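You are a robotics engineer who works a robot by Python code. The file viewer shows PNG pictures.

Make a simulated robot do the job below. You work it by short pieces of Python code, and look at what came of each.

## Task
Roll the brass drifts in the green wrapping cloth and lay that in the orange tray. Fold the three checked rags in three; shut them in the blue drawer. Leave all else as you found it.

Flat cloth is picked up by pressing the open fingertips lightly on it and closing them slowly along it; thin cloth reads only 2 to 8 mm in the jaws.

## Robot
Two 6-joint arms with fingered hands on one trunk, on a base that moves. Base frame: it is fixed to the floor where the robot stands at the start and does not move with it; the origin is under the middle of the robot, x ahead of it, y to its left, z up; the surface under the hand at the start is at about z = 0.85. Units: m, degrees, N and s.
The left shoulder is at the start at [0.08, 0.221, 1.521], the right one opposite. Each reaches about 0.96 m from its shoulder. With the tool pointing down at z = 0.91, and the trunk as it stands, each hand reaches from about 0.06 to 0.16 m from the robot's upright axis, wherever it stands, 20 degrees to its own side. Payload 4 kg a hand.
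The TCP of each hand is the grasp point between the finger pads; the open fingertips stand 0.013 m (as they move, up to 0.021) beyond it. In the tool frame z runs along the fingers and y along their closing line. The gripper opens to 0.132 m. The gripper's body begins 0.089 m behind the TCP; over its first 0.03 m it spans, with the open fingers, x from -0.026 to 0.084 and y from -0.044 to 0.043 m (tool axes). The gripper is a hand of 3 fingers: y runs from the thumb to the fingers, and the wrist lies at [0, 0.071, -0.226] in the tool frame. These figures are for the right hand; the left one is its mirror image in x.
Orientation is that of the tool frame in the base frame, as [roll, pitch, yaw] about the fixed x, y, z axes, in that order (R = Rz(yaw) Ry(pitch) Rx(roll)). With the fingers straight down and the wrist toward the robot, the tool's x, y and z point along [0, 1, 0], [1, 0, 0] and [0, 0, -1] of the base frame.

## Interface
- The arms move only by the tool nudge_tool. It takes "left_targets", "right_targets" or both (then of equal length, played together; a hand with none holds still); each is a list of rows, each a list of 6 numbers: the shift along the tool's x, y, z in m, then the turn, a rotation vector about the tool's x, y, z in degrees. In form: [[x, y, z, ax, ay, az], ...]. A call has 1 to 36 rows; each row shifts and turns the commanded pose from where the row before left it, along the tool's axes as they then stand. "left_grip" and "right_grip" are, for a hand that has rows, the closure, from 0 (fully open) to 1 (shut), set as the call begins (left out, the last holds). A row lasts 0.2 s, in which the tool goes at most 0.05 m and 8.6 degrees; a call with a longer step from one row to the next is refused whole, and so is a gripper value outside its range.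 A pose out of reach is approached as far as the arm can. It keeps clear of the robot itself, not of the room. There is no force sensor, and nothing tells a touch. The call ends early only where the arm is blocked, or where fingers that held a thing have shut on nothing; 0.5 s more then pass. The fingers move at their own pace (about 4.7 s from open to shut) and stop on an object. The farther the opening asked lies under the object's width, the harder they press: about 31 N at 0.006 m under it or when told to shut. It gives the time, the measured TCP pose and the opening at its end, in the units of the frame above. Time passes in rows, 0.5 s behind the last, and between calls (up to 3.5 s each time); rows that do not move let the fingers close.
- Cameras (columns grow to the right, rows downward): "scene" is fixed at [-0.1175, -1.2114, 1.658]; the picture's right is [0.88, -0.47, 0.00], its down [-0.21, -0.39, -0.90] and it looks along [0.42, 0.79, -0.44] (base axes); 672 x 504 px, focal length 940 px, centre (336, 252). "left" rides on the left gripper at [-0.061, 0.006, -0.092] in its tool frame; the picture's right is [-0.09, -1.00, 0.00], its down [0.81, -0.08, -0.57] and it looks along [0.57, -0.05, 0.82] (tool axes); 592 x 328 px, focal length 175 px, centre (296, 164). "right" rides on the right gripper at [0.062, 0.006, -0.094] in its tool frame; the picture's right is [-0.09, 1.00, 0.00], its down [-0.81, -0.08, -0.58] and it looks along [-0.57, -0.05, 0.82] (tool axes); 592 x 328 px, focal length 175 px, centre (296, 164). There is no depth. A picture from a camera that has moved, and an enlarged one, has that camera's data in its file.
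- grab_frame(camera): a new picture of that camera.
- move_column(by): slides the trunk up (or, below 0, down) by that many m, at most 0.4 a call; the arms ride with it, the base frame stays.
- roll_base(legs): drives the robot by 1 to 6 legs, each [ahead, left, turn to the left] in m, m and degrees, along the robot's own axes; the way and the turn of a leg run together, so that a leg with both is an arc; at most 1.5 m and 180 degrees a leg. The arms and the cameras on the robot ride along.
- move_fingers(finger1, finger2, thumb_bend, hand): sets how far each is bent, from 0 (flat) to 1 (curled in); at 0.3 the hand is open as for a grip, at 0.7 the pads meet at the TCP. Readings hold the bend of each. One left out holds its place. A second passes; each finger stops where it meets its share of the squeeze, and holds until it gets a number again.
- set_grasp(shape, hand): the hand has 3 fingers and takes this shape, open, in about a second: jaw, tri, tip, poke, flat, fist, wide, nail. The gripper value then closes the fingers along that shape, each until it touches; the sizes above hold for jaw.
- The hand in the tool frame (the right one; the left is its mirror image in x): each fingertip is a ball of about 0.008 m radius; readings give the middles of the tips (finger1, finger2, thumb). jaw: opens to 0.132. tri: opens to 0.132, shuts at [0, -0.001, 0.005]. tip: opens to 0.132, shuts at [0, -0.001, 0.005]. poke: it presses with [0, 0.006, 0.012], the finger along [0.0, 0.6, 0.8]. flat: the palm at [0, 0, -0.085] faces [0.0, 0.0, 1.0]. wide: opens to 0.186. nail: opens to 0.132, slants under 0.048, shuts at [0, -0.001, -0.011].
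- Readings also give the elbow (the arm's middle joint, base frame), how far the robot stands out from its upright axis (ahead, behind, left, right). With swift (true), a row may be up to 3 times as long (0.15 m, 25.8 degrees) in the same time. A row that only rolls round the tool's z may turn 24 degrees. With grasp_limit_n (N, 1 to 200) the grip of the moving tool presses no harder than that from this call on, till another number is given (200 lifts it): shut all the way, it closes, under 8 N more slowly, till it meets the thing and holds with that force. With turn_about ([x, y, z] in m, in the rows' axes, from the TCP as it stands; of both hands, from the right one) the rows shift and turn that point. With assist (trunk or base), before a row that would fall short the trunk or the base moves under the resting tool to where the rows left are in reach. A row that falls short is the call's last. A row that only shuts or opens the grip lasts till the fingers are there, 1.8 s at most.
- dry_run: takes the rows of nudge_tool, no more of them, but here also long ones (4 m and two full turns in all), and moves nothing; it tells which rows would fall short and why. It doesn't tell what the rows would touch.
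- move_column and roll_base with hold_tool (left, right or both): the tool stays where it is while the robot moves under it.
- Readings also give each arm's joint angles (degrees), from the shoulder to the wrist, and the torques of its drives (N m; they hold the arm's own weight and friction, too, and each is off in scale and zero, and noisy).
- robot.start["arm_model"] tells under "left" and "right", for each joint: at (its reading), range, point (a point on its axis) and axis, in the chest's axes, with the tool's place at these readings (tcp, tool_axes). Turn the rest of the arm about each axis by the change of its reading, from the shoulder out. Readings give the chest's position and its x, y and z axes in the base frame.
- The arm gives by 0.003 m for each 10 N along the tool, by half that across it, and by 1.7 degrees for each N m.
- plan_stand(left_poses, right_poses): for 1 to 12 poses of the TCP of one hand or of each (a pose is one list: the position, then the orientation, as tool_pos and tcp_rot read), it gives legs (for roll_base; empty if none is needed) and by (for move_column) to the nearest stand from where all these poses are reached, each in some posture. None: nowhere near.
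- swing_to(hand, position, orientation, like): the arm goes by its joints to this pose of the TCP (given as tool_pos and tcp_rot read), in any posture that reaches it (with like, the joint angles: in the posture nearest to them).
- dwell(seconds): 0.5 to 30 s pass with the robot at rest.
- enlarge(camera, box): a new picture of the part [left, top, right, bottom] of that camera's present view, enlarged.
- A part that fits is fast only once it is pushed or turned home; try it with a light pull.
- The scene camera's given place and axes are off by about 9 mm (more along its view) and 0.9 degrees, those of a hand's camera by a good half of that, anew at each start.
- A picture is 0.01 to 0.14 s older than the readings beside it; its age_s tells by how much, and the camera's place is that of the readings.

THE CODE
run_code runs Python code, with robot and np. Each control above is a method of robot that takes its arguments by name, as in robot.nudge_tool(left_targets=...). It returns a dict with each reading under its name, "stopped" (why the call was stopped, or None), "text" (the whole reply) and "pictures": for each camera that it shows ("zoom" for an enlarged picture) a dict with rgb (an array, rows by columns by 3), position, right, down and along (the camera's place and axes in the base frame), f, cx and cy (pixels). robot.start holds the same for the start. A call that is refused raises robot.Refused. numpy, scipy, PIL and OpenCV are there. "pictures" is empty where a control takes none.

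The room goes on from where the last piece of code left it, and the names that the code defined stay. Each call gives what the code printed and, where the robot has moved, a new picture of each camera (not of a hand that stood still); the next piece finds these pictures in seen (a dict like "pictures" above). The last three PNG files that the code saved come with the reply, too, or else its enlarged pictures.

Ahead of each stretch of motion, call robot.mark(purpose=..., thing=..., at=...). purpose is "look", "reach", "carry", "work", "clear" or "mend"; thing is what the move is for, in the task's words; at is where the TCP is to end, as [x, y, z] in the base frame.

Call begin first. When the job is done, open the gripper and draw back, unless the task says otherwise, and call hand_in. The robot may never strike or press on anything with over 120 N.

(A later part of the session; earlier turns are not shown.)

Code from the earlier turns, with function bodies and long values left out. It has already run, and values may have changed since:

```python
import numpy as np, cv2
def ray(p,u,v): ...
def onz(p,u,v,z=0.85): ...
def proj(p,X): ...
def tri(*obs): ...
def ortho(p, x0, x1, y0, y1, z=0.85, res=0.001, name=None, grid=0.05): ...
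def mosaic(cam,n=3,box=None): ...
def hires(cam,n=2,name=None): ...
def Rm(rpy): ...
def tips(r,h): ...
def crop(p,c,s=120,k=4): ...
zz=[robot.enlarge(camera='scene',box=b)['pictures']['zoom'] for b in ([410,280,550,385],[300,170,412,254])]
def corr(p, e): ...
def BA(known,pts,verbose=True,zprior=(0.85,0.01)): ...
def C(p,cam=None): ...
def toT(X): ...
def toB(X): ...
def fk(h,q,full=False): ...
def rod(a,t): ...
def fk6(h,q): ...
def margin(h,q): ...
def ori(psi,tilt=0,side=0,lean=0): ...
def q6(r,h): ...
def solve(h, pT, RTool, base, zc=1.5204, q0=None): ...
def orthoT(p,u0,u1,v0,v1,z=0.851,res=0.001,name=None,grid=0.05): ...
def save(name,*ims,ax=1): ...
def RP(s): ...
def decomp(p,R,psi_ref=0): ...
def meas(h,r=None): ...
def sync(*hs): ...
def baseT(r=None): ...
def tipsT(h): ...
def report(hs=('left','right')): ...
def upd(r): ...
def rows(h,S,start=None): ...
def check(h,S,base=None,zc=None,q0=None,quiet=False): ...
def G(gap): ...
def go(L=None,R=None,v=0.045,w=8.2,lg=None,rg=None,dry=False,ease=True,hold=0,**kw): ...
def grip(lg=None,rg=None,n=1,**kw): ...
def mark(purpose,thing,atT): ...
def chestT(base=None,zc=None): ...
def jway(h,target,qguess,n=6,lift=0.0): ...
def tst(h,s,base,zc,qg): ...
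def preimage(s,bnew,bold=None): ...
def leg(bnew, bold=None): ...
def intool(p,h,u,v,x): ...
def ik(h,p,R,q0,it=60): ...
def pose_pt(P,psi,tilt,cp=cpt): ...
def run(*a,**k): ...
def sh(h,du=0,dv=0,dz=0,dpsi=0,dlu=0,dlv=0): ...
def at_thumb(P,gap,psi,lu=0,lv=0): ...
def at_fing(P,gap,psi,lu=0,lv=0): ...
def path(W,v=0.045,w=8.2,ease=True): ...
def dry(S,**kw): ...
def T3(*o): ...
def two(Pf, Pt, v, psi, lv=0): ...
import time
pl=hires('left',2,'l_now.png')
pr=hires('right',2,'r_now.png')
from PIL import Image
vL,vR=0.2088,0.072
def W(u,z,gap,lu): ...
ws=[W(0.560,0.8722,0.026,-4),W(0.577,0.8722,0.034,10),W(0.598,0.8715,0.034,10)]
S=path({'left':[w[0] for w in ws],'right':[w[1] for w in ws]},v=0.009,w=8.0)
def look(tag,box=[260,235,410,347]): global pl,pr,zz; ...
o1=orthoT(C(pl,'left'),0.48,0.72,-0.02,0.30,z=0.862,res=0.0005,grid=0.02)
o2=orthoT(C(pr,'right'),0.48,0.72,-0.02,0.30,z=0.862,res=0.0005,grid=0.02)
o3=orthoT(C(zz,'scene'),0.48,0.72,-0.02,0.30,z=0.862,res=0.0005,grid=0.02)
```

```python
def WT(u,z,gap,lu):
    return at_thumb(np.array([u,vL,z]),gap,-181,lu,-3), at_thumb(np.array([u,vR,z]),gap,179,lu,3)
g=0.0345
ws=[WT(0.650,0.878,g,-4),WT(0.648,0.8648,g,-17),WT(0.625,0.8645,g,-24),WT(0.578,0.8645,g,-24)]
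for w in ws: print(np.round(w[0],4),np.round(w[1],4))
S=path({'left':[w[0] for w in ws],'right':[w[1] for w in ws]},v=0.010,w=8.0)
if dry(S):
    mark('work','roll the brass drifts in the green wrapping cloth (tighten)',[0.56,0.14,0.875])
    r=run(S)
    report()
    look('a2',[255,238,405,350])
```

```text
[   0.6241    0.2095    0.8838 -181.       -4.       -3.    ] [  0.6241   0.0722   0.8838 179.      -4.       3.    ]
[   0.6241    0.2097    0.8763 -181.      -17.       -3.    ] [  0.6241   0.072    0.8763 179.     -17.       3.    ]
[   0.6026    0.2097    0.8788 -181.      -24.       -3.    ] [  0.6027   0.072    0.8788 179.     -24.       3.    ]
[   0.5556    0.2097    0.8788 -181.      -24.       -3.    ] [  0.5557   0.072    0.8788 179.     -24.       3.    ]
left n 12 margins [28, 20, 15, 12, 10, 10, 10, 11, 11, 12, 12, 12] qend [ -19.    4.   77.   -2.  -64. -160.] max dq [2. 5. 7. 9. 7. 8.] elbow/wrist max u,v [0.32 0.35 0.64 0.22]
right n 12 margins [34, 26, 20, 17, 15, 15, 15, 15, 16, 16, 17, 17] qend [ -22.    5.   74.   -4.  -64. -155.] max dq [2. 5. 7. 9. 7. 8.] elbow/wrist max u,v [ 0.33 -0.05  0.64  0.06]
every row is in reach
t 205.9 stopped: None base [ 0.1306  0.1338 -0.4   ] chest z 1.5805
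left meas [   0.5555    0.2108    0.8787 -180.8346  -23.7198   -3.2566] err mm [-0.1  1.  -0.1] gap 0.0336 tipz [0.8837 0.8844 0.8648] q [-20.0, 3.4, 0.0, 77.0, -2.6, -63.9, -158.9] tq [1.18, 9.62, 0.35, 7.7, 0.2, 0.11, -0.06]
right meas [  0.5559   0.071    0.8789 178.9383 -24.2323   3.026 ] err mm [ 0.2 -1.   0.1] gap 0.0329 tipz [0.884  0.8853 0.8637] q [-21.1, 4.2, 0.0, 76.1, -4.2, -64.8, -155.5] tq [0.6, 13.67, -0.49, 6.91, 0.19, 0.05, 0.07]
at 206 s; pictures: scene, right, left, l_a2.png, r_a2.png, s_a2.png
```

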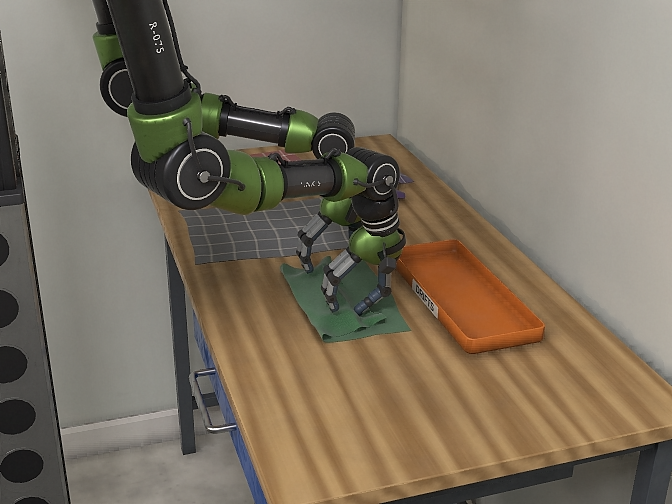

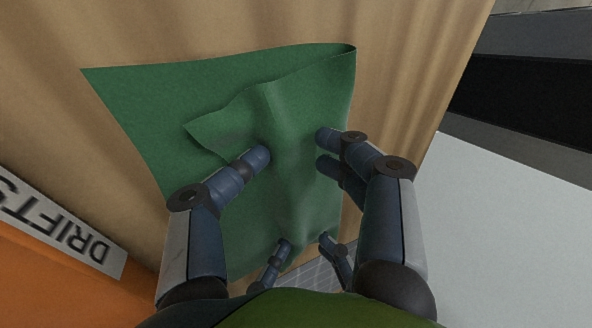

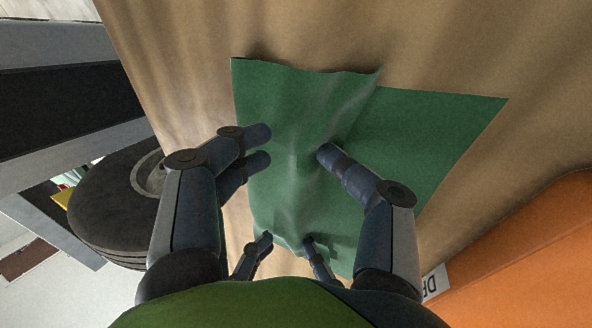

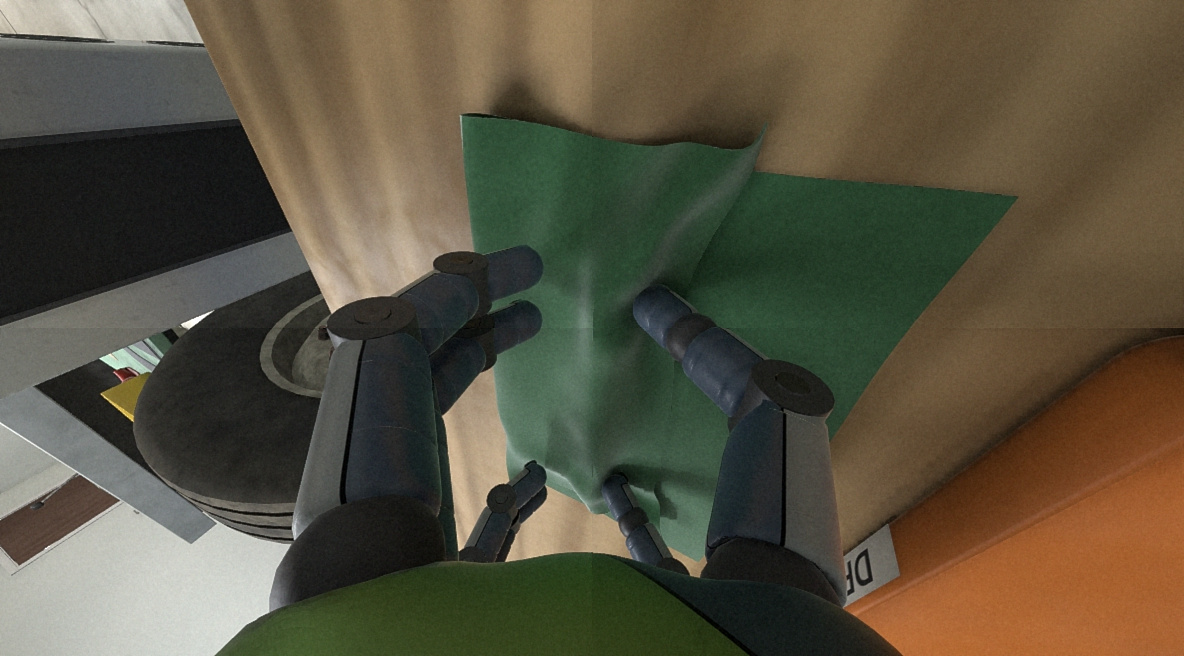

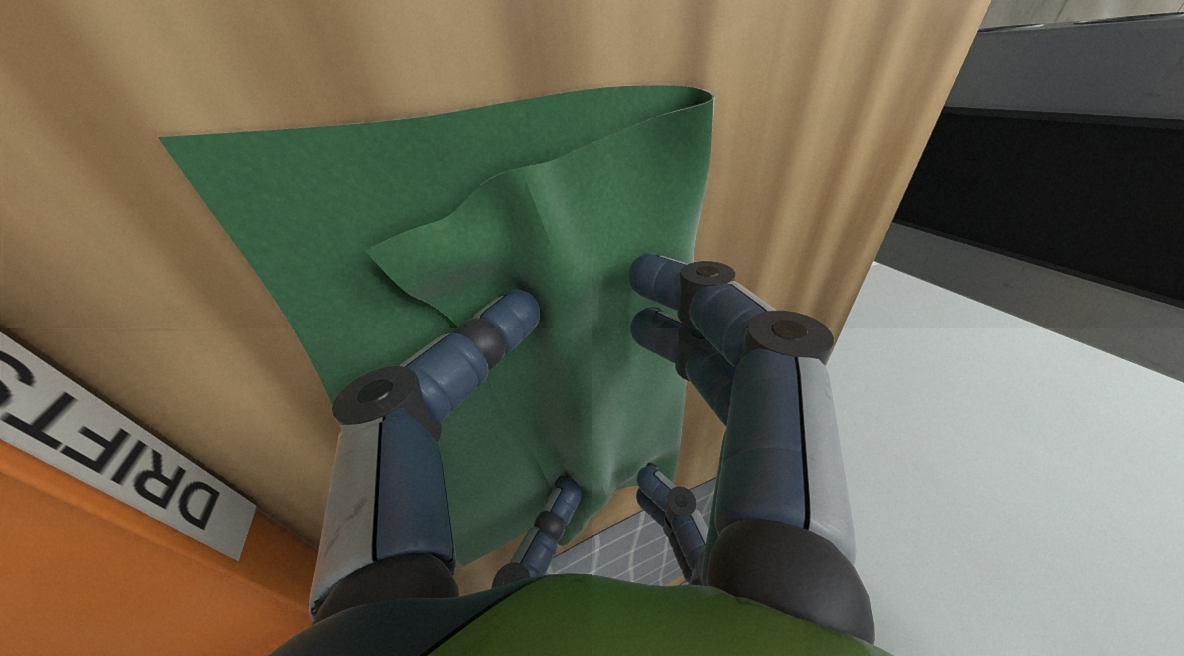

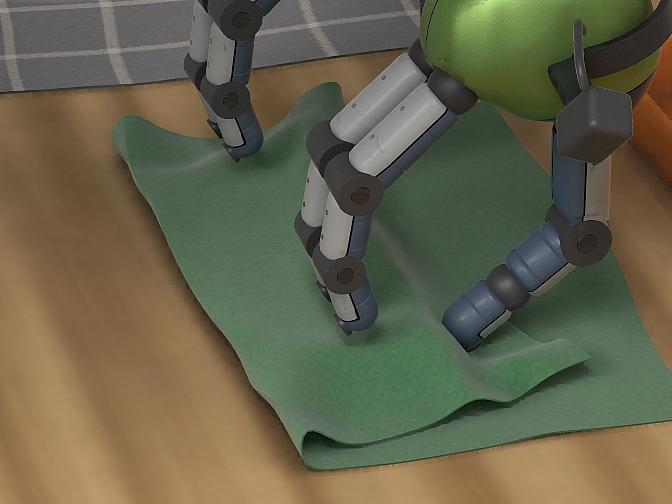

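```python
def orth3(u0=0.44,u1=0.70,z=0.858):
    o1=orthoT(C(pl,'left'),u0,u1,-0.02,0.30,z=z,res=0.0005,grid=0.02)
    o2=orthoT(C(pr,'right'),u0,u1,-0.02,0.30,z=z,res=0.0005,grid=0.02)
    o3=orthoT(C(zz,'scene'),u0,u1,-0.02,0.30,z=z,res=0.0005,grid=0.02)
    save('o12.png',o1,o2); save('o3.png',o3)
orth3()
```

```text
at 206 s; pictures: o12.png, o3.png
```

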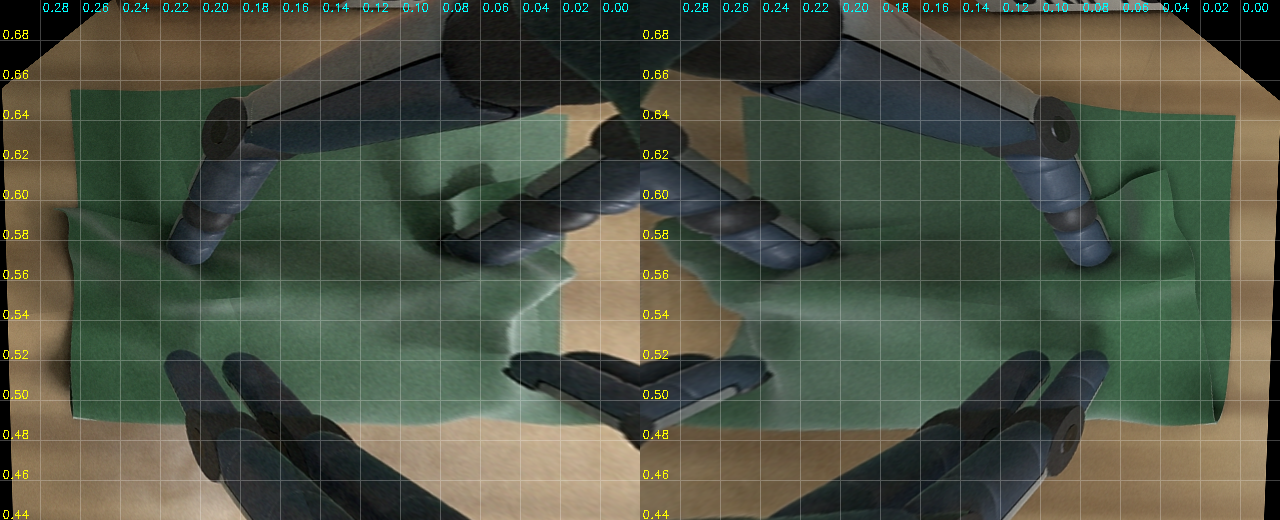

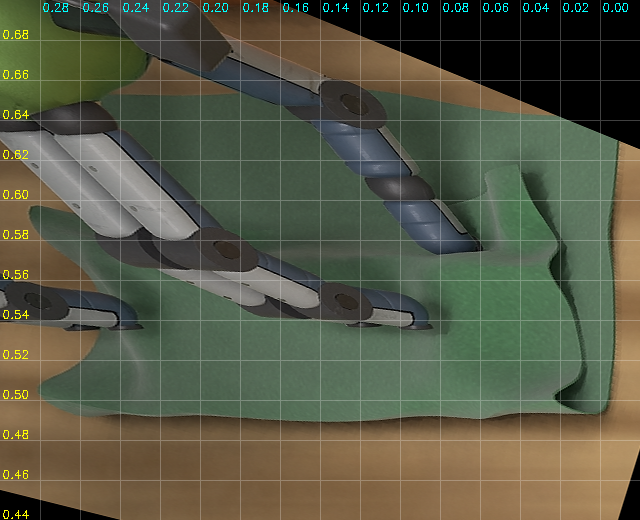

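```python
ws=[WT(0.535,0.8645,g,-24)]
S=path({'left':[w[0] for w in ws],'right':[w[1] for w in ws]},v=0.009,w=8.0)
if dry(S):
    r=run(S)
    report()
    look('a3',[240,240,390,352])
```

```text
left n 6 margins [13, 13, 14, 14, 15, 15] qend [ -21.   -3.   84.   -3.  -65. -157.] max dq [0. 1. 2. 0. 0. 1.] elbow/wrist max u,v [0.27 0.35 0.58 0.22]
right n 6 margins [17, 18, 18, 19, 19, 19] qend [ -24.   -1.   82.   -5.  -66. -153.] max dq [1. 1. 2. 0. 0. 1.] elbow/wrist max u,v [ 0.28 -0.06  0.58  0.06]
every row is in reach
t 207.8 stopped: None base [ 0.1306  0.1338 -0.4   ] chest z 1.5805
left meas [   0.5128    0.2108    0.8793 -180.8346  -23.7198   -3.2566] err mm [0.1 1.  0.5] gap 0.0362 tipz [0.8843 0.885  0.8661] q [-22.4, -2.8, 0.0, 84.1, -3.3, -64.8, -156.3] tq [0.76, 7.87, -0.06, 6.75, 0.21, 0.0, -0.07]
right meas [  0.5128   0.071    0.8803 178.9575 -24.1302   3.1185] err mm [ 0.2 -0.9  1.5] gap 0.0338 tipz [0.8853 0.8867 0.8654] q [-23.6, -2.2, 0.0, 83.6, -5.0, -66.0, -152.9] tq [0.7, 8.56, -0.39, 5.42, 0.46, -0.41, 0.1]
at 208 s; pictures: scene, right, left, l_a3.png, r_a3.png, s_a3.png
```

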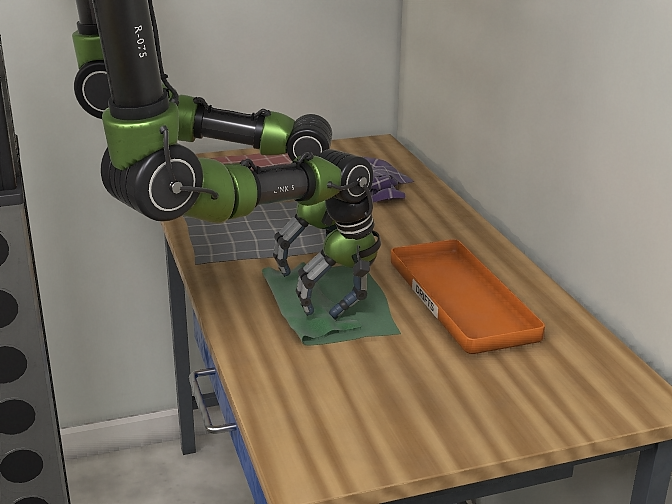

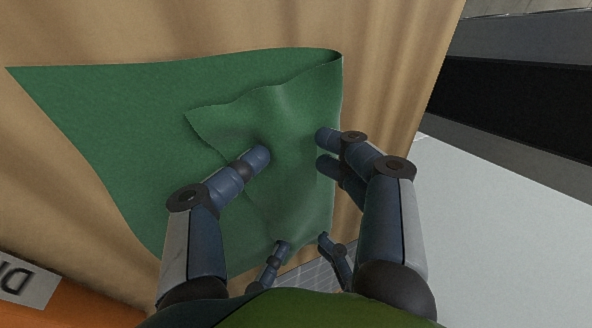

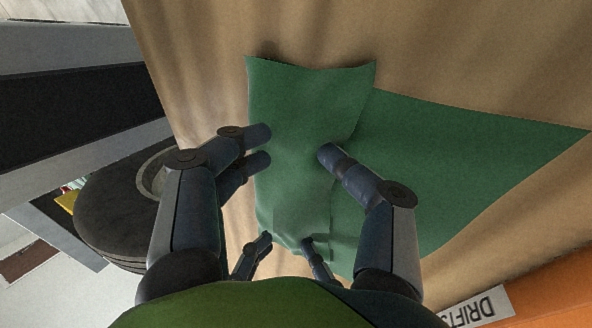

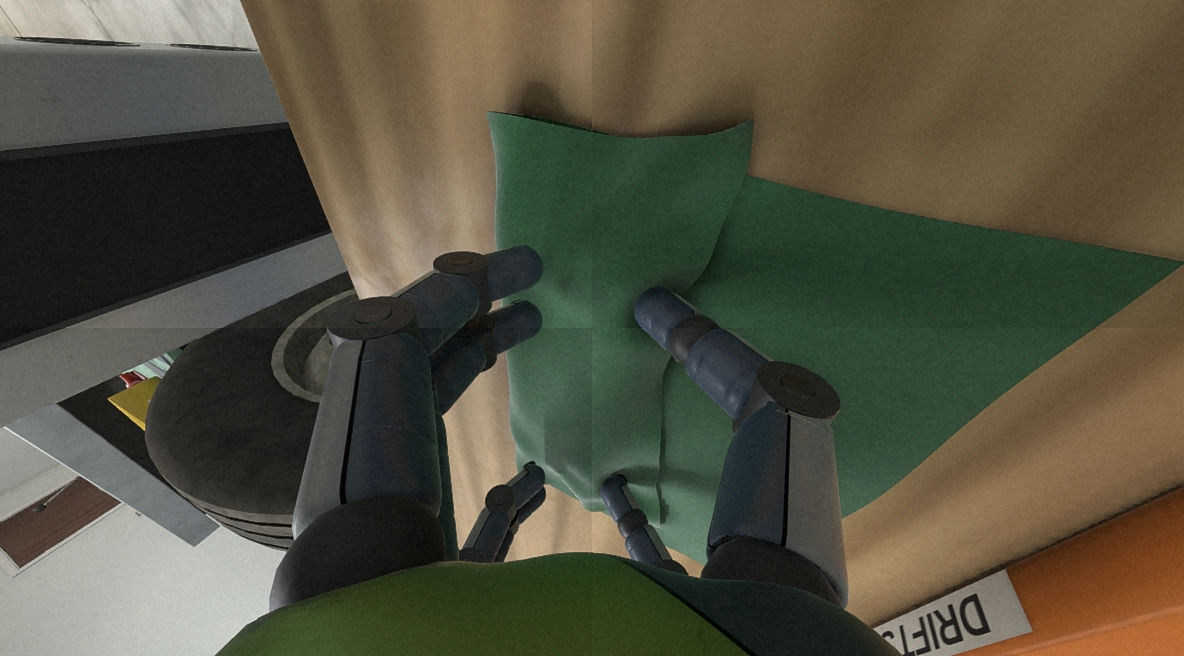

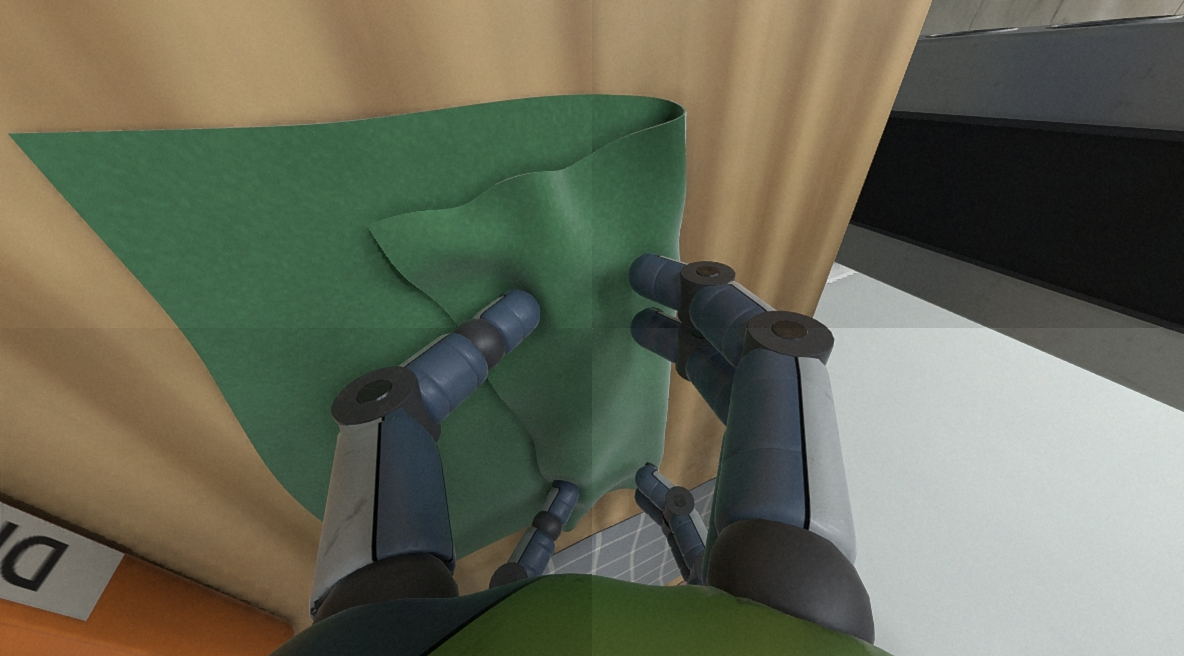

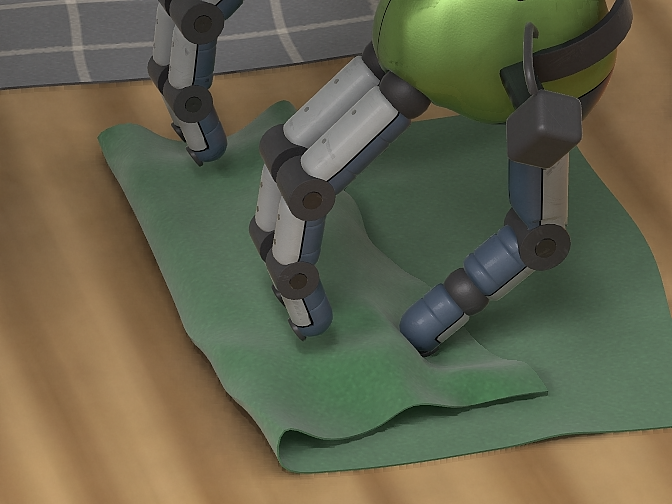

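```python
orth3(0.42,0.68)
```

```text
at 208 s; pictures: o12.png, o3.png
```

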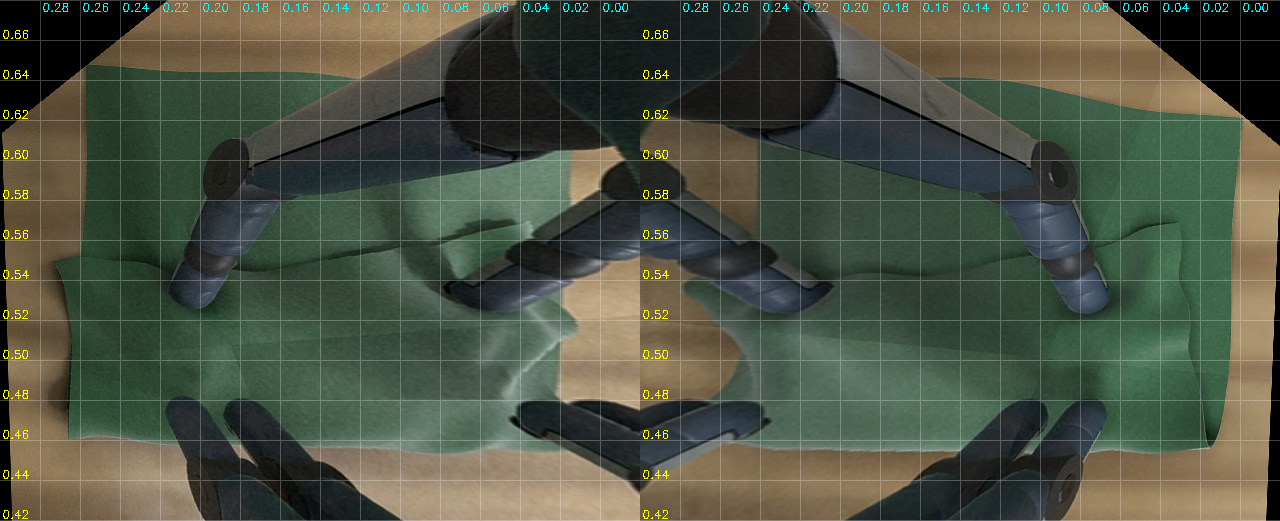

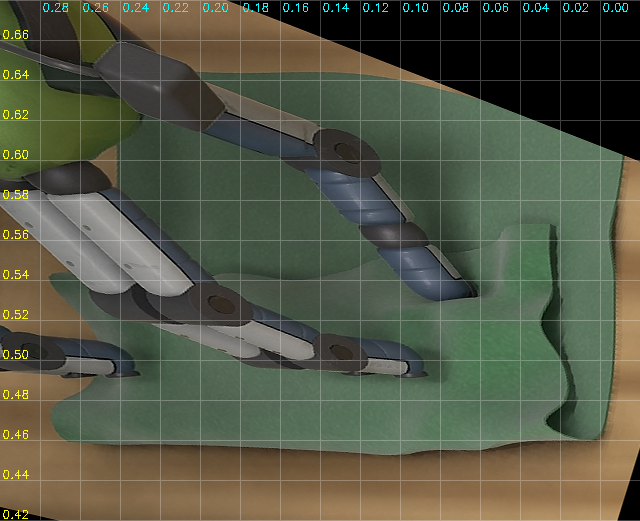

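```python
import os,glob
fs=sorted(glob.glob('*.png'),key=os.path.getmtime)
print(len(fs)); print([f for f in fs if not f[0].isdigit()][-90:])
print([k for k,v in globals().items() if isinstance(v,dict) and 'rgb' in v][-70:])
```

```text
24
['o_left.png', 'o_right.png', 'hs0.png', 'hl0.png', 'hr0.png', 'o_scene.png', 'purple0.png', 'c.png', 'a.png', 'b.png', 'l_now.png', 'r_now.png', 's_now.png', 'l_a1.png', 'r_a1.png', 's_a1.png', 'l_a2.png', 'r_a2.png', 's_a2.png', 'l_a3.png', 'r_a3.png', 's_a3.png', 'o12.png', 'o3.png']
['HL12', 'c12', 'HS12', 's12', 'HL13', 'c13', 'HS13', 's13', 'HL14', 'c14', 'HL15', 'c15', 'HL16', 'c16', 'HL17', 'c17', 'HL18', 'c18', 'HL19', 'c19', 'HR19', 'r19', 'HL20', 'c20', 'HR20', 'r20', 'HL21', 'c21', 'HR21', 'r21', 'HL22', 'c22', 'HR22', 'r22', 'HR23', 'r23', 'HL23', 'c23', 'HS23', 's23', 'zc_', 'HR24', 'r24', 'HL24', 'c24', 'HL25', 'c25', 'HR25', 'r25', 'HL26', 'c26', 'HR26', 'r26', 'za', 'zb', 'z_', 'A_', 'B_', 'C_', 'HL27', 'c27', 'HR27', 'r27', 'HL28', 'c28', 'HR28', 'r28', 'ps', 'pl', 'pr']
at 208 s; pictures: none, as the robot has not moved
```

```python
ims=[]
for k in ['c17','c18','c19','c20','r19','r20']:
    ims.append(orthoT(globals()[k],0.42,0.64,0.0,0.28,z=0.86,res=0.0007,grid=0.02))
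ims=[np.array(i) for i in ims]
Image.fromarray(np.vstack([np.hstack(ims[:3]),np.hstack(ims[3:])]).astype(np.uint8)).save('a.png')
```

```text
at 208 s; pictures: a.png
```

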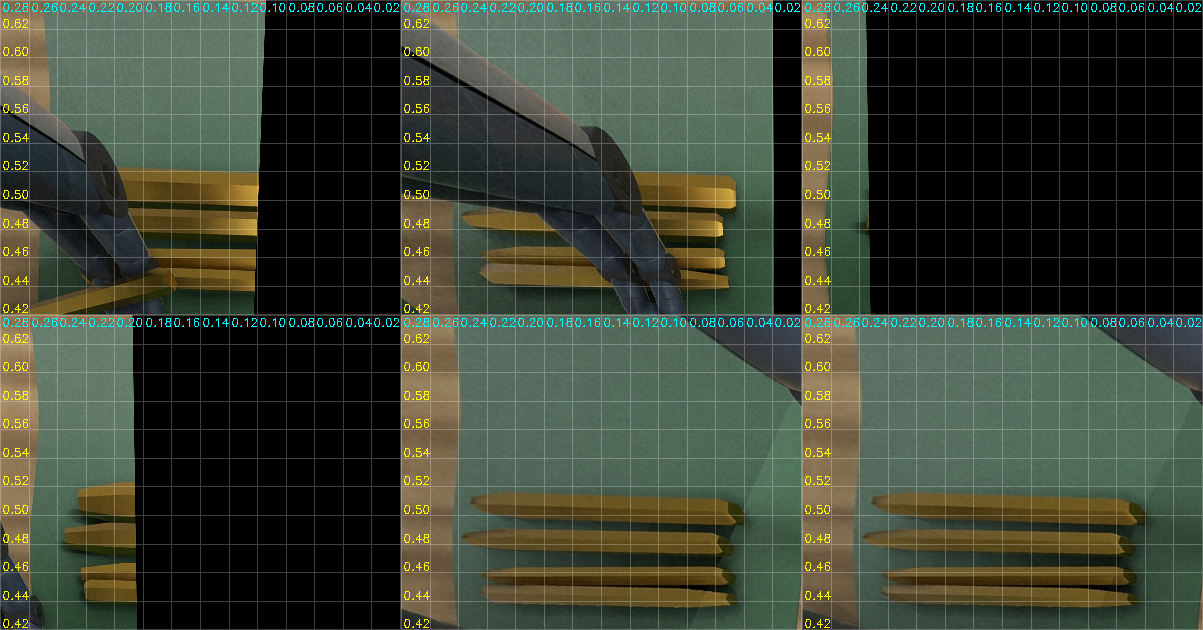

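```python
from PIL import ImageDraw
class Sim2:
    def __init__(s,nodes,rods,rad,B=12,seed=0):
        rg=np.random.default_rng(seed); s.B=B; s.N=N=len(nodes[0]); s.L=np.linalg.norm(np.diff(nodes,axis=1),axis=2).mean()
        s.nP=N+5+6; s.X=np.zeros((B,s.nP,2)); s.X[:,:N]=nodes; s.X[:,N:N+5]=rods; s.V=np.zeros_like(s.X); s.om=np.zeros((B,s.nP))
        s.rc=0.00175; s.rad=np.r_[np.full(N,s.rc),rad,np.full(6,0.008)]
        s.m=np.r_[np.full(N,0.004),8500*np.pi*rad**2*0.17,np.full(6,1e9)]
        s.gw=np.r_[np.full(N,0.6),np.ones(5),np.zeros(6)]
        s.I=np.r_[np.full(N,1e9),0.5*s.m[N:N+5]*rad**2,np.full(6,1e9)]
        F=N+5; pr=[]
        for i in range(N,N+5):
            pr+=[(i,k,k+1,0) for k in range(N-1)]+[(i,j,j,1) for j in range(i+1,N+5)]+[(i,F,F+1,2),(i,F+3,F+4,2)]
        for i in range(N):
            pr+=[(i,k,k+1,3) for k in range(N-1) if i not in(k,k+1)]+[(i,F,F+1,2),(i,F+3,F+4,2)]
        for i in (F,F+3): pr+=[(i,k,k+1,2) for k in range(N-1)]
        pr=np.array(pr); s.i,s.a,s.b,s.ty=pr.T; n=len(pr)
        E=np.eye(s.nP); s.Mi,s.Ma,s.Mb=E[s.i],E[s.a],E[s.b]
        s.R=s.rad[s.i]+s.rad[s.a]; s.k=np.where(s.ty==3,3000.,np.where(s.ty==2,7000.,15000.))
        me=1/(1/s.m[s.i]+2/s.m[s.a]); s.c=0.6*np.sqrt(s.k*me)
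        s.muc=rg.uniform(0.4,0.9,B); s.mur=rg.uniform(0.25,0.6,B); s.muf=rg.uniform(0.9,1.3,B); s.mug=s.muc*rg.uniform(0.9,1.2,B); s.rr=rg.choice([0,0.15,0.35],B)
        s.mu=np.stack([s.muc,s.mur,s.muf,s.muc*rg.uniform(0.5,1,B)],1)[:,s.ty]
        s.xt=np.zeros((B,n)); s.xg=np.zeros((B,s.nP)); s.dt=1.5e-4; s.sq=np.zeros(B); s.gap=None; s.fr=[]
    def hand(s,anch,P,gap,lu):
        # anch 0: P is the thumb, 1: P is the fingers, .5: middle
        a=np.radians(lu); zt=np.array([np.sin(a),-np.cos(a)]); y=np.array([-np.cos(a),-np.sin(a)])
        d=(gap+0.016)[:,None]; T=P-y*d*anch; Fg=T+y*d; al=np.radians(47-290*gap)[:,None]
        o=[]
        for Q,sg in((T,-1),(Fg,1)):
            K=Q+0.057*(-zt*np.cos(al)+sg*y*np.sin(al)); o+=[Q,K,K]
        return np.stack(o,1),y
    def move(s,T,P1,gap1,lu1,anch,fmax=45):
        F=s.N+5; N=s.N; dt=s.dt; n=int(T/dt); B=s.B
        P0=s.X[:,F]*(1-anch)+s.X[:,F+3]*anch; lu0=s.lu; P1=P0+P1[1] if isinstance(P1,tuple) else np.broadcast_to(np.array(P1,float),(B,2))
        rate=np.abs(gap1-s.gap)/T if gap1 is not None else 0
        for t in range(n):
            X,V=s.X,s.V
            if t%10==0:
                f=min(1,(t+10)/n)
                if gap1 is not None:
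                    dg=np.clip(gap1-s.gap,-rate*dt*10,rate*dt*10); s.gap=s.gap+np.where((dg<0)&(s.sq>fmax),0,dg)
                H,y=s.hand(anch,P0+(P1-P0)*f,s.gap,lu0+(lu1-lu0)*f); V[:,F:]=(H-X[:,F:])/(10*dt)
            A=X[:,s.a]; D=X[:,s.b]-A; Q=X[:,s.i]-A
            w=np.clip((Q*D).sum(2)/((D*D).sum(2)+1e-12),0,1); r=Q-w[...,None]*D; d=np.sqrt((r*r).sum(2))+1e-9; nn=r/d[...,None]; pen=s.R-d; on=pen>0
            vr=V[:,s.i]-V[:,s.a]*(1-w[...,None])-V[:,s.b]*w[...,None]
            fn=np.maximum(s.k*pen-s.c*(vr*nn).sum(2),0)*on
            tt=np.stack([-nn[...,1],nn[...,0]],2); vt=(vr*tt).sum(2)-s.om[:,s.i]*s.rad[s.i]-s.om[:,s.a]*s.rad[s.a]
            lim=s.mu*fn; kt=s.k*0.4; s.xt=np.clip(s.xt+vt*dt,-lim/kt,lim/kt); ft=np.clip(-kt*s.xt-0.3*s.c*vt,-lim,lim)
            f_=nn*fn[...,None]+tt*ft[...,None]; fw=f_*w[...,None]
            Fo=s.Mi.T@f_-s.Ma.T@(f_-fw)-s.Mb.T@fw
            Tq=-(ft@(s.Mi+s.Ma))*s.rad; Nn=(fn*(s.ty==0))@s.Mi
            e=X[:,1:N]-X[:,:N-1]; l=np.sqrt((e*e).sum(2)); e=e/l[...,None]; fs=(20000*(l-s.L)+3*((V[:,1:N]-V[:,:N-1])*e).sum(2))[...,None]*e
            Fo[:,:N-1]+=fs; Fo[:,1:N]-=fs
            pg=s.rad-(X[...,1]-0.851); cg=0.6*np.sqrt(15000*np.minimum(s.m,1)); gn=np.maximum(15000*pg-cg*V[...,1],0)*(pg>0); gn[:,F:]=0
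            vg=V[...,0]+s.om*s.rad; lg=s.mug[:,None]*gn; s.xg=np.clip(s.xg+vg*dt,-lg/6000,lg/6000); gt=np.clip(-6000*s.xg-0.3*cg*vg,-lg,lg)
            Fo[...,1]+=gn-9.81*s.m*s.gw; Fo[...,0]+=gt; Tq+=gt*s.rad
            Tq-=s.rr[:,None]*np.minimum(Nn,5)*s.rad*np.tanh(s.om*0.3)
            s.sq=0.95*s.sq+0.05*0.5*(((Fo[:,F+3]+Fo[:,F+4])-(Fo[:,F]+Fo[:,F+1]))@y)
            V[:,:F]+=dt*(Fo[:,:F]/s.m[:F,None]-6*V[:,:F]); s.om+=dt*(Tq/s.I-6*s.om); s.om[:,:N]=0; s.om[:,F:]=0
            X+=dt*V
        s.lu=lu1; s.fr.append(s.X.copy())
    def turns(s):
        c=s.X[:,s.N:s.N+5].mean(1,keepdims=True); r=s.X[:,:s.N]-c; a=np.unwrap(np.arctan2(r[...,1],r[...,0]),axis=1); return np.round((a[:,0]-a[:,-1])/2/np.pi,2)
    def draw(s,name,fr=None,cases=range(6),u0=0.42,u1=0.66,h=0.075,sc=1000):
        fr=s.fr if fr is None else fr; Wd=int((u1-u0)*sc); Hh=int(h*sc); im=Image.new('RGB',(2*Wd*len(cases),2*Hh*len(fr)),'white'); dr=ImageDraw.Draw(im); N=s.N
        for j,X in enumerate(fr):
            for c,b in enumerate(cases):
                p=np.stack([(X[b,:,0]-u0)*sc+c*Wd,(j+1)*Hh-(X[b,:,1]-0.849)*sc],1)*2; top=2*j*Hh
                for k in (N+5,N+8):
                    q=p[k]+(p[k+1]-p[k])*0.55; dr.line([tuple(p[k]),tuple(q)],fill=(150,170,220),width=int(32*sc/1000)); r=16*sc/1000; dr.ellipse([*(p[k]-r),*(p[k]+r)],fill=(110,130,200))
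                for k in range(N,N+5): r=s.rad[k]*sc*2; dr.ellipse([*(p[k]-r),*(p[k]+r)],fill=(220,170,40),outline='black')
                dr.line([tuple(x) for x in p[:N]],fill=(0,130,50),width=5); dr.ellipse([*(p[N-1]-5),*(p[N-1]+5)],fill='red')
                dr.line([(2*c*Wd,2*(j+1)*Hh-3),(2*(c+1)*Wd-20,2*(j+1)*Hh-3)],fill='gray')
        im.resize((im.width//2,im.height//2),Image.LANCZOS).save(name)
def init(B=12,seed=0):
    rad=np.array([0.0047,0.006,0.006,0.007,0.0085]); L=0.028
    us=0.461+np.cumsum(2*rad)-rad; rods=np.stack([us,0.8546+rad],1)
    nb=7; x0=0.640
    nodes=[(x0-L*k,0.8528) for k in range(7)]   # bottom to 0.472
    nodes=[(x0-0.017-L*k,0.8528) for k in range(7)] # bottom to 0.455
    nodes+=[(0.455+0.0215,0.8708),(0.455+0.0215+0.0277,0.8748),(0.455+0.0215+0.0277+0.028,0.874),(0.455+0.0215+0.0277+0.028+0.022,0.857)]
    s=Sim2(np.array([nodes]*B),np.array([rods]*B),rad,B,seed); s.L=L
    s.gap=np.full(B,0.0345); s.lu=-24; s.X[:,s.N+5:]=s.hand(0,np.tile([0.555,0.885],(B,1)),s.gap,-24)[0]
    return s
t0=time.time(); s0=init(); s0.move(0.3,(0,np.zeros(2)),None,-24,0); print(time.time()-t0); s0.draw('a.png'); print(s0.turns())
```

```text
1.269214391708374
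[0.5  0.49 0.51 0.51 0.49 0.49 0.5  0.5  0.49 0.49 0.49 0.5 ]
at 208 s; pictures: a.png
```

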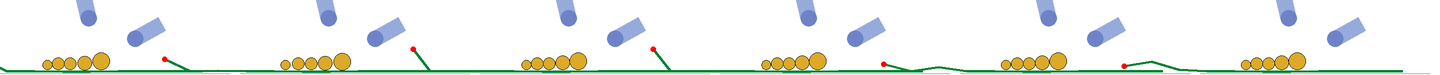

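```python
import copy
def init(B=12,seed=0):
    rad=np.array([0.0047,0.006,0.006,0.007,0.0085]); L=0.028; rg=np.random.default_rng(seed+5)
    ND=[];RD=[]
    for b in range(B):
        us=0.462+np.cumsum(2*rad)-rad; RD.append(np.stack([us,0.8546+rad],1))
        x=0.450+rg.uniform(-0.002,0.004)
        nd=[(x+L*k,0.8528) for k in range(6,-1,-1)]
        for a in [55,8,0,-35]: nd.append((nd[-1][0]+L*np.cos(np.radians(a)),nd[-1][1]+L*np.sin(np.radians(a))))
        ND.append(nd)
    s=Sim2(np.array(ND),np.array(RD),rad,B,seed); s.L=L
    s.gap=np.full(B,0.0345); s.lu=-24; s.X[:,s.N+5:]=s.hand(0,np.tile([0.555,0.885],(B,1)),s.gap,-24)[0]
    return s
Z2=(0,np.zeros(2))
s0=init(); s0.move(0.3,Z2,None,-24,0); print(s0.X[0,10])
s=copy.deepcopy(s0)
s.move(0.3,[0.546,0.875],0.085,0,0); s.move(0.2,[0.546,0.8655],None,0,0)
s.move(0.6,Z2,0.058,0,1)
s.move(0.6,Z2,0.036,0,1)
s.move(0.6,Z2,0.030,-30,0)
s.move(0.5,Z2,0.028,-50,0)
s.draw('a.png'); print(s.turns(), np.round(s.gap,3)); print(np.round(s.muc,2),s.rr)
```

```text
[0.5477 0.8562]
[1.25 1.09 1.1  1.09 0.75 1.16 1.06 1.28 1.08 1.19 1.07 1.16] [0.028 0.028 0.028 0.028 0.028 0.028 0.028 0.028 0.028 0.028 0.028 0.028]
[0.72 0.53 0.42 0.41 0.81 0.86 0.7  0.76 0.67 0.87 0.81 0.4 ] [0.   0.   0.15 0.35 0.15 0.35 0.   0.   0.35 0.35 0.   0.  ]
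at 208 s; pictures: a.png
```

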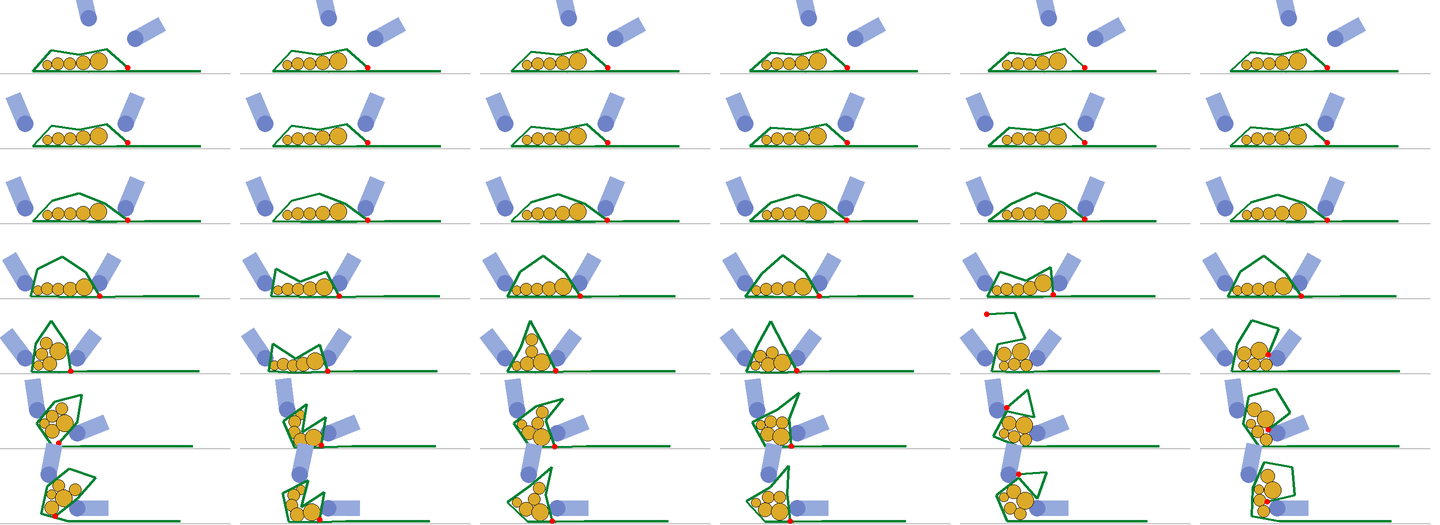

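```python
sA=copy.deepcopy(s0); sA.fr=[]
sA.move(0.3,[0.546,0.875],0.085,10,0); sA.move(0.2,[0.546,0.8655],None,0,0)
sA.move(1.2,Z2,0.045,0,1); sA.fr=sA.fr[-1:]
s=copy.deepcopy(sA)
s.move(0.9,Z2,0.02,0,1)
s.move(0.6,(0,np.array([0.010,0.001])),0.003,-28,0)
s.move(0.6,(0,np.array([0.010,0.0])),-0.01,-50,0)
s.move(0.5,(0,np.array([0.012,0.0])),0.03,-50,0.5)
s.move(0.5,(0,np.array([0.03,0.02])),0.045,-30,0)
s.draw('a.png',cases=range(8),u0=0.43,u1=0.60); print(s.turns(), np.round(s.gap,3))
```

```text
[1.03 1.01 1.   1.08 0.89 0.89 0.98 0.99 0.56 1.03 1.01 0.99] [0.045 0.045 0.045 0.045 0.045 0.045 0.045 0.045 0.045 0.045 0.045 0.045]
at 208 s; pictures: a.png
```

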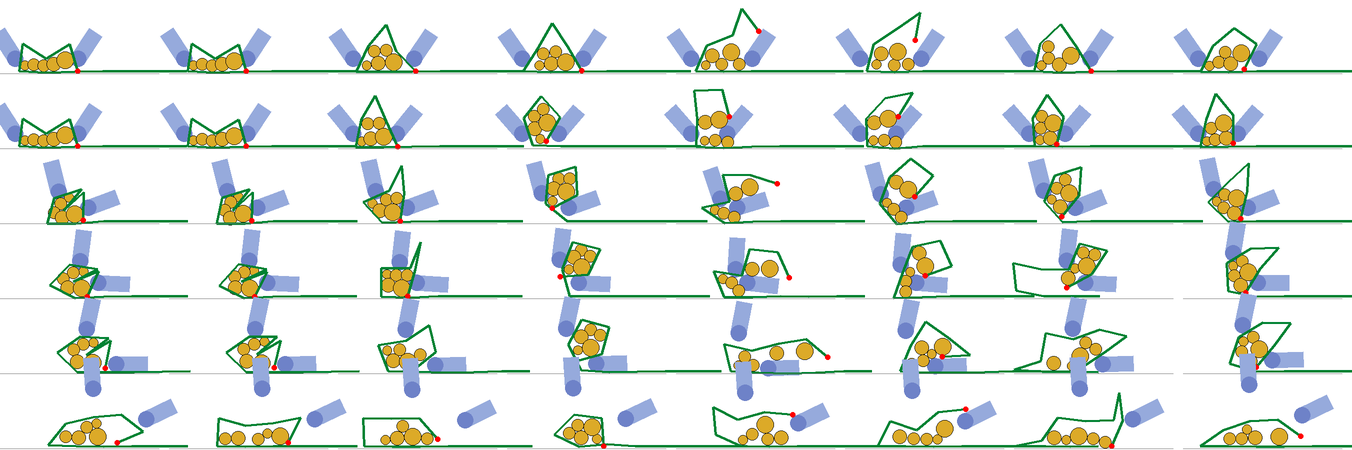

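```python
def sm(k,w=592): 
    im=Image.fromarray(globals()[k]['rgb'].astype(np.uint8)); im=im.resize((w,int(im.height*w/im.width))); d=ImageDraw.Draw(im); d.text((5,5),k,fill='yellow'); return np.array(im)
ks=['HR20','HR21','HR22','HR23','HR24','HR25','HR26','HR27']
Image.fromarray(np.vstack([np.hstack([sm(a),sm(b)]) for a,b in zip(ks[::2],ks[1::2])])).save('a.png')
for k in ks: print(k,np.round(toT(np.array(globals()[k]['position'])),3))
```

```text
HR20 [ 0.373 -0.165  1.038]
HR21 [ 0.373 -0.165  1.038]
HR22 [ 0.383 -0.026  0.978]
HR23 [ 0.517 -0.03   0.988]
HR24 [ 0.383 -0.029  0.979]
HR25 [0.317 0.046 0.979]
HR26 [ 0.55  -0.     1.012]
HR27 [ 0.609 -0.017  0.998]
at 208 s; pictures: a.png
```

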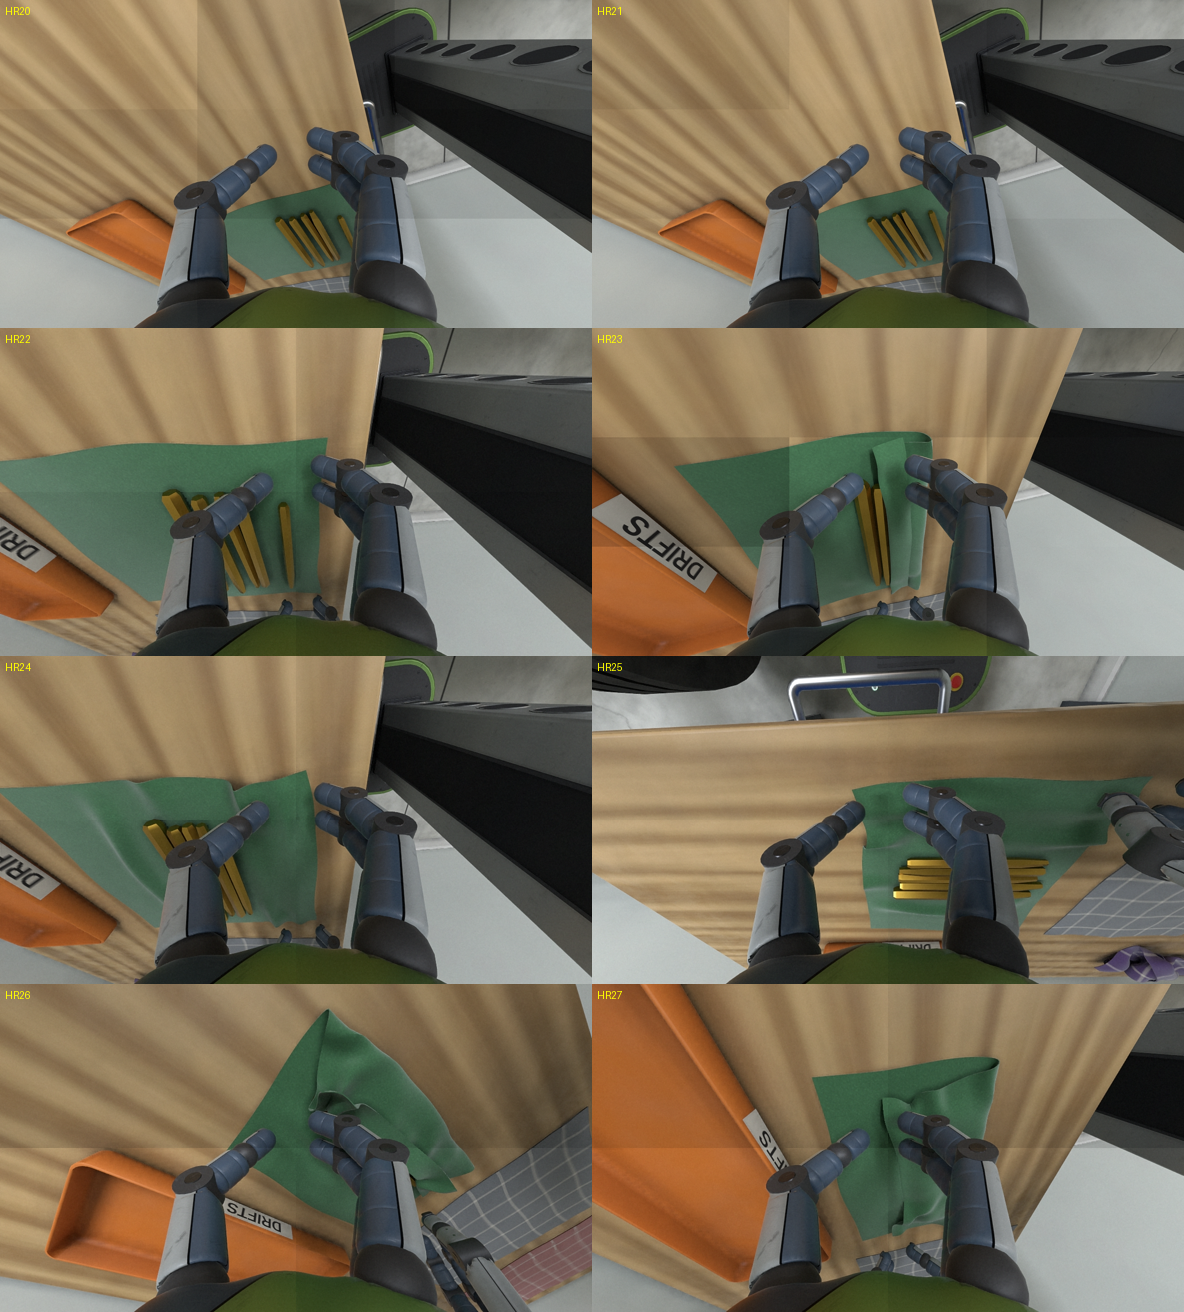

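```python
s=copy.deepcopy(s0); s.fr=[]
s.move(0.3,[0.546,0.875],0.0345,-24,0); s.move(0.2,[0.546,0.866],None,-24,0)
s.move(0.4,[0.535,0.8655],None,-24,0); s.fr=s.fr[-1:]
# thumb up and behind the arch, sweep forward and down
s.move(0.3,[0.540,0.902],0.05,-24,0); s.move(0.3,[0.505,0.90],0.06,-24,0); s.move(0.2,[0.505,0.883],0.065,-24,0); s.fr=s.fr[:1]+s.fr[-1:]
s.move(0.5,[0.545,0.881],0.08,-15,0)
s.move(0.4,[0.562,0.867],0.092,-5,0); s.move(0.15,[0.562,0.866],0.095,1,0); s.fr.pop(-2)
sB=copy.deepcopy(s)
s.move(1.2,Z2,0.06,1,0)
s.move(0.6,Z2,0.04,-3,0)
s.draw('a.png',cases=range(8),u0=0.43,u1=0.60); print(s.turns(), np.round(s.gap,3))
```

```text
[1.05 1.03 1.04 0.97 1.11 1.02 1.01 1.02 1.01 1.02 1.03 1.03] [0.04 0.04 0.04 0.04 0.05 0.04 0.04 0.04 0.04 0.04 0.04 0.04]
at 208 s; pictures: a.png
```

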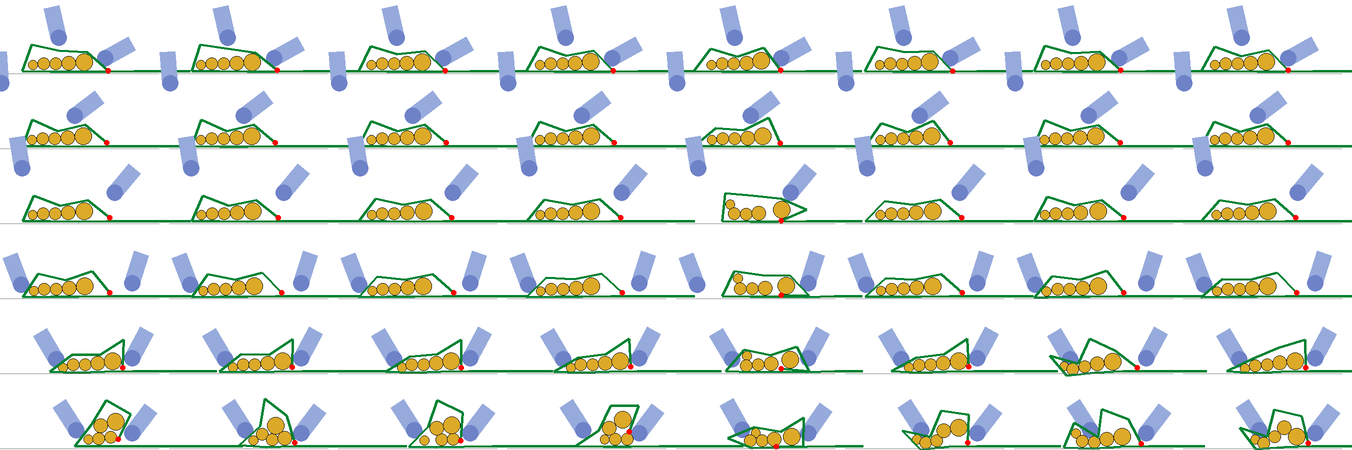

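```python
s=copy.deepcopy(s0); s.fr=[]
s.move(0.3,[0.546,0.875],0.0345,-24,0); s.move(0.2,[0.538,0.8665],None,-24,0); s.fr=s.fr[-1:]
s.move(0.3,[0.521,0.877],None,-24,0); s.move(0.3,[0.504,0.8805],None,-24,0); s.move(0.3,[0.490,0.8805],None,-24,0); s.fr=s.fr[:1]+s.fr[-1:]
n0=len(s.fr)
s.move(0.2,[0.50,0.91],0.029,-10,0); e=s.X[:,0,0]
s.move(0.3,np.c_[e-0.005,np.full(12,0.89)],0.029,0,0); s.move(0.2,np.c_[e-0.005,np.full(12,0.8618)],0.029,0,0)
s.move(0.9,Z2,-0.003,0,1,fmax=20); s.fr=s.fr[:n0]+s.fr[-1:]
sC=copy.deepcopy(s)
n0=len(s.fr)
s.move(0.4,[0.565,0.92],-0.003,5,0.5,fmax=20); s.move(0.4,[0.50,0.925],-0.003,15,0.5,fmax=20); s.fr.pop(-2)
s.move(0.5,[0.44,0.895],None,25,0.5); s.move(0.5,[0.39,0.885],None,30,0.5)
s.move(0.5,(0,np.array([-0.005,0])),0.02,30,0.5); s.move(0.4,(0,np.array([-0.02,0.04])),0.03,30,0.5); s.fr.pop(-2)
s.draw('a.png',cases=range(5),u0=0.35,u1=0.63,h=0.095); print(s.turns(), np.round(s.gap,3))
```

```text
[0.93 0.93 0.92 0.92 0.92 0.92 0.93 0.93 0.92 0.92 0.93 0.92] [0.03 0.03 0.03 0.03 0.03 0.03 0.03 0.03 0.03 0.03 0.03 0.03]
at 208 s; pictures: a.png
```

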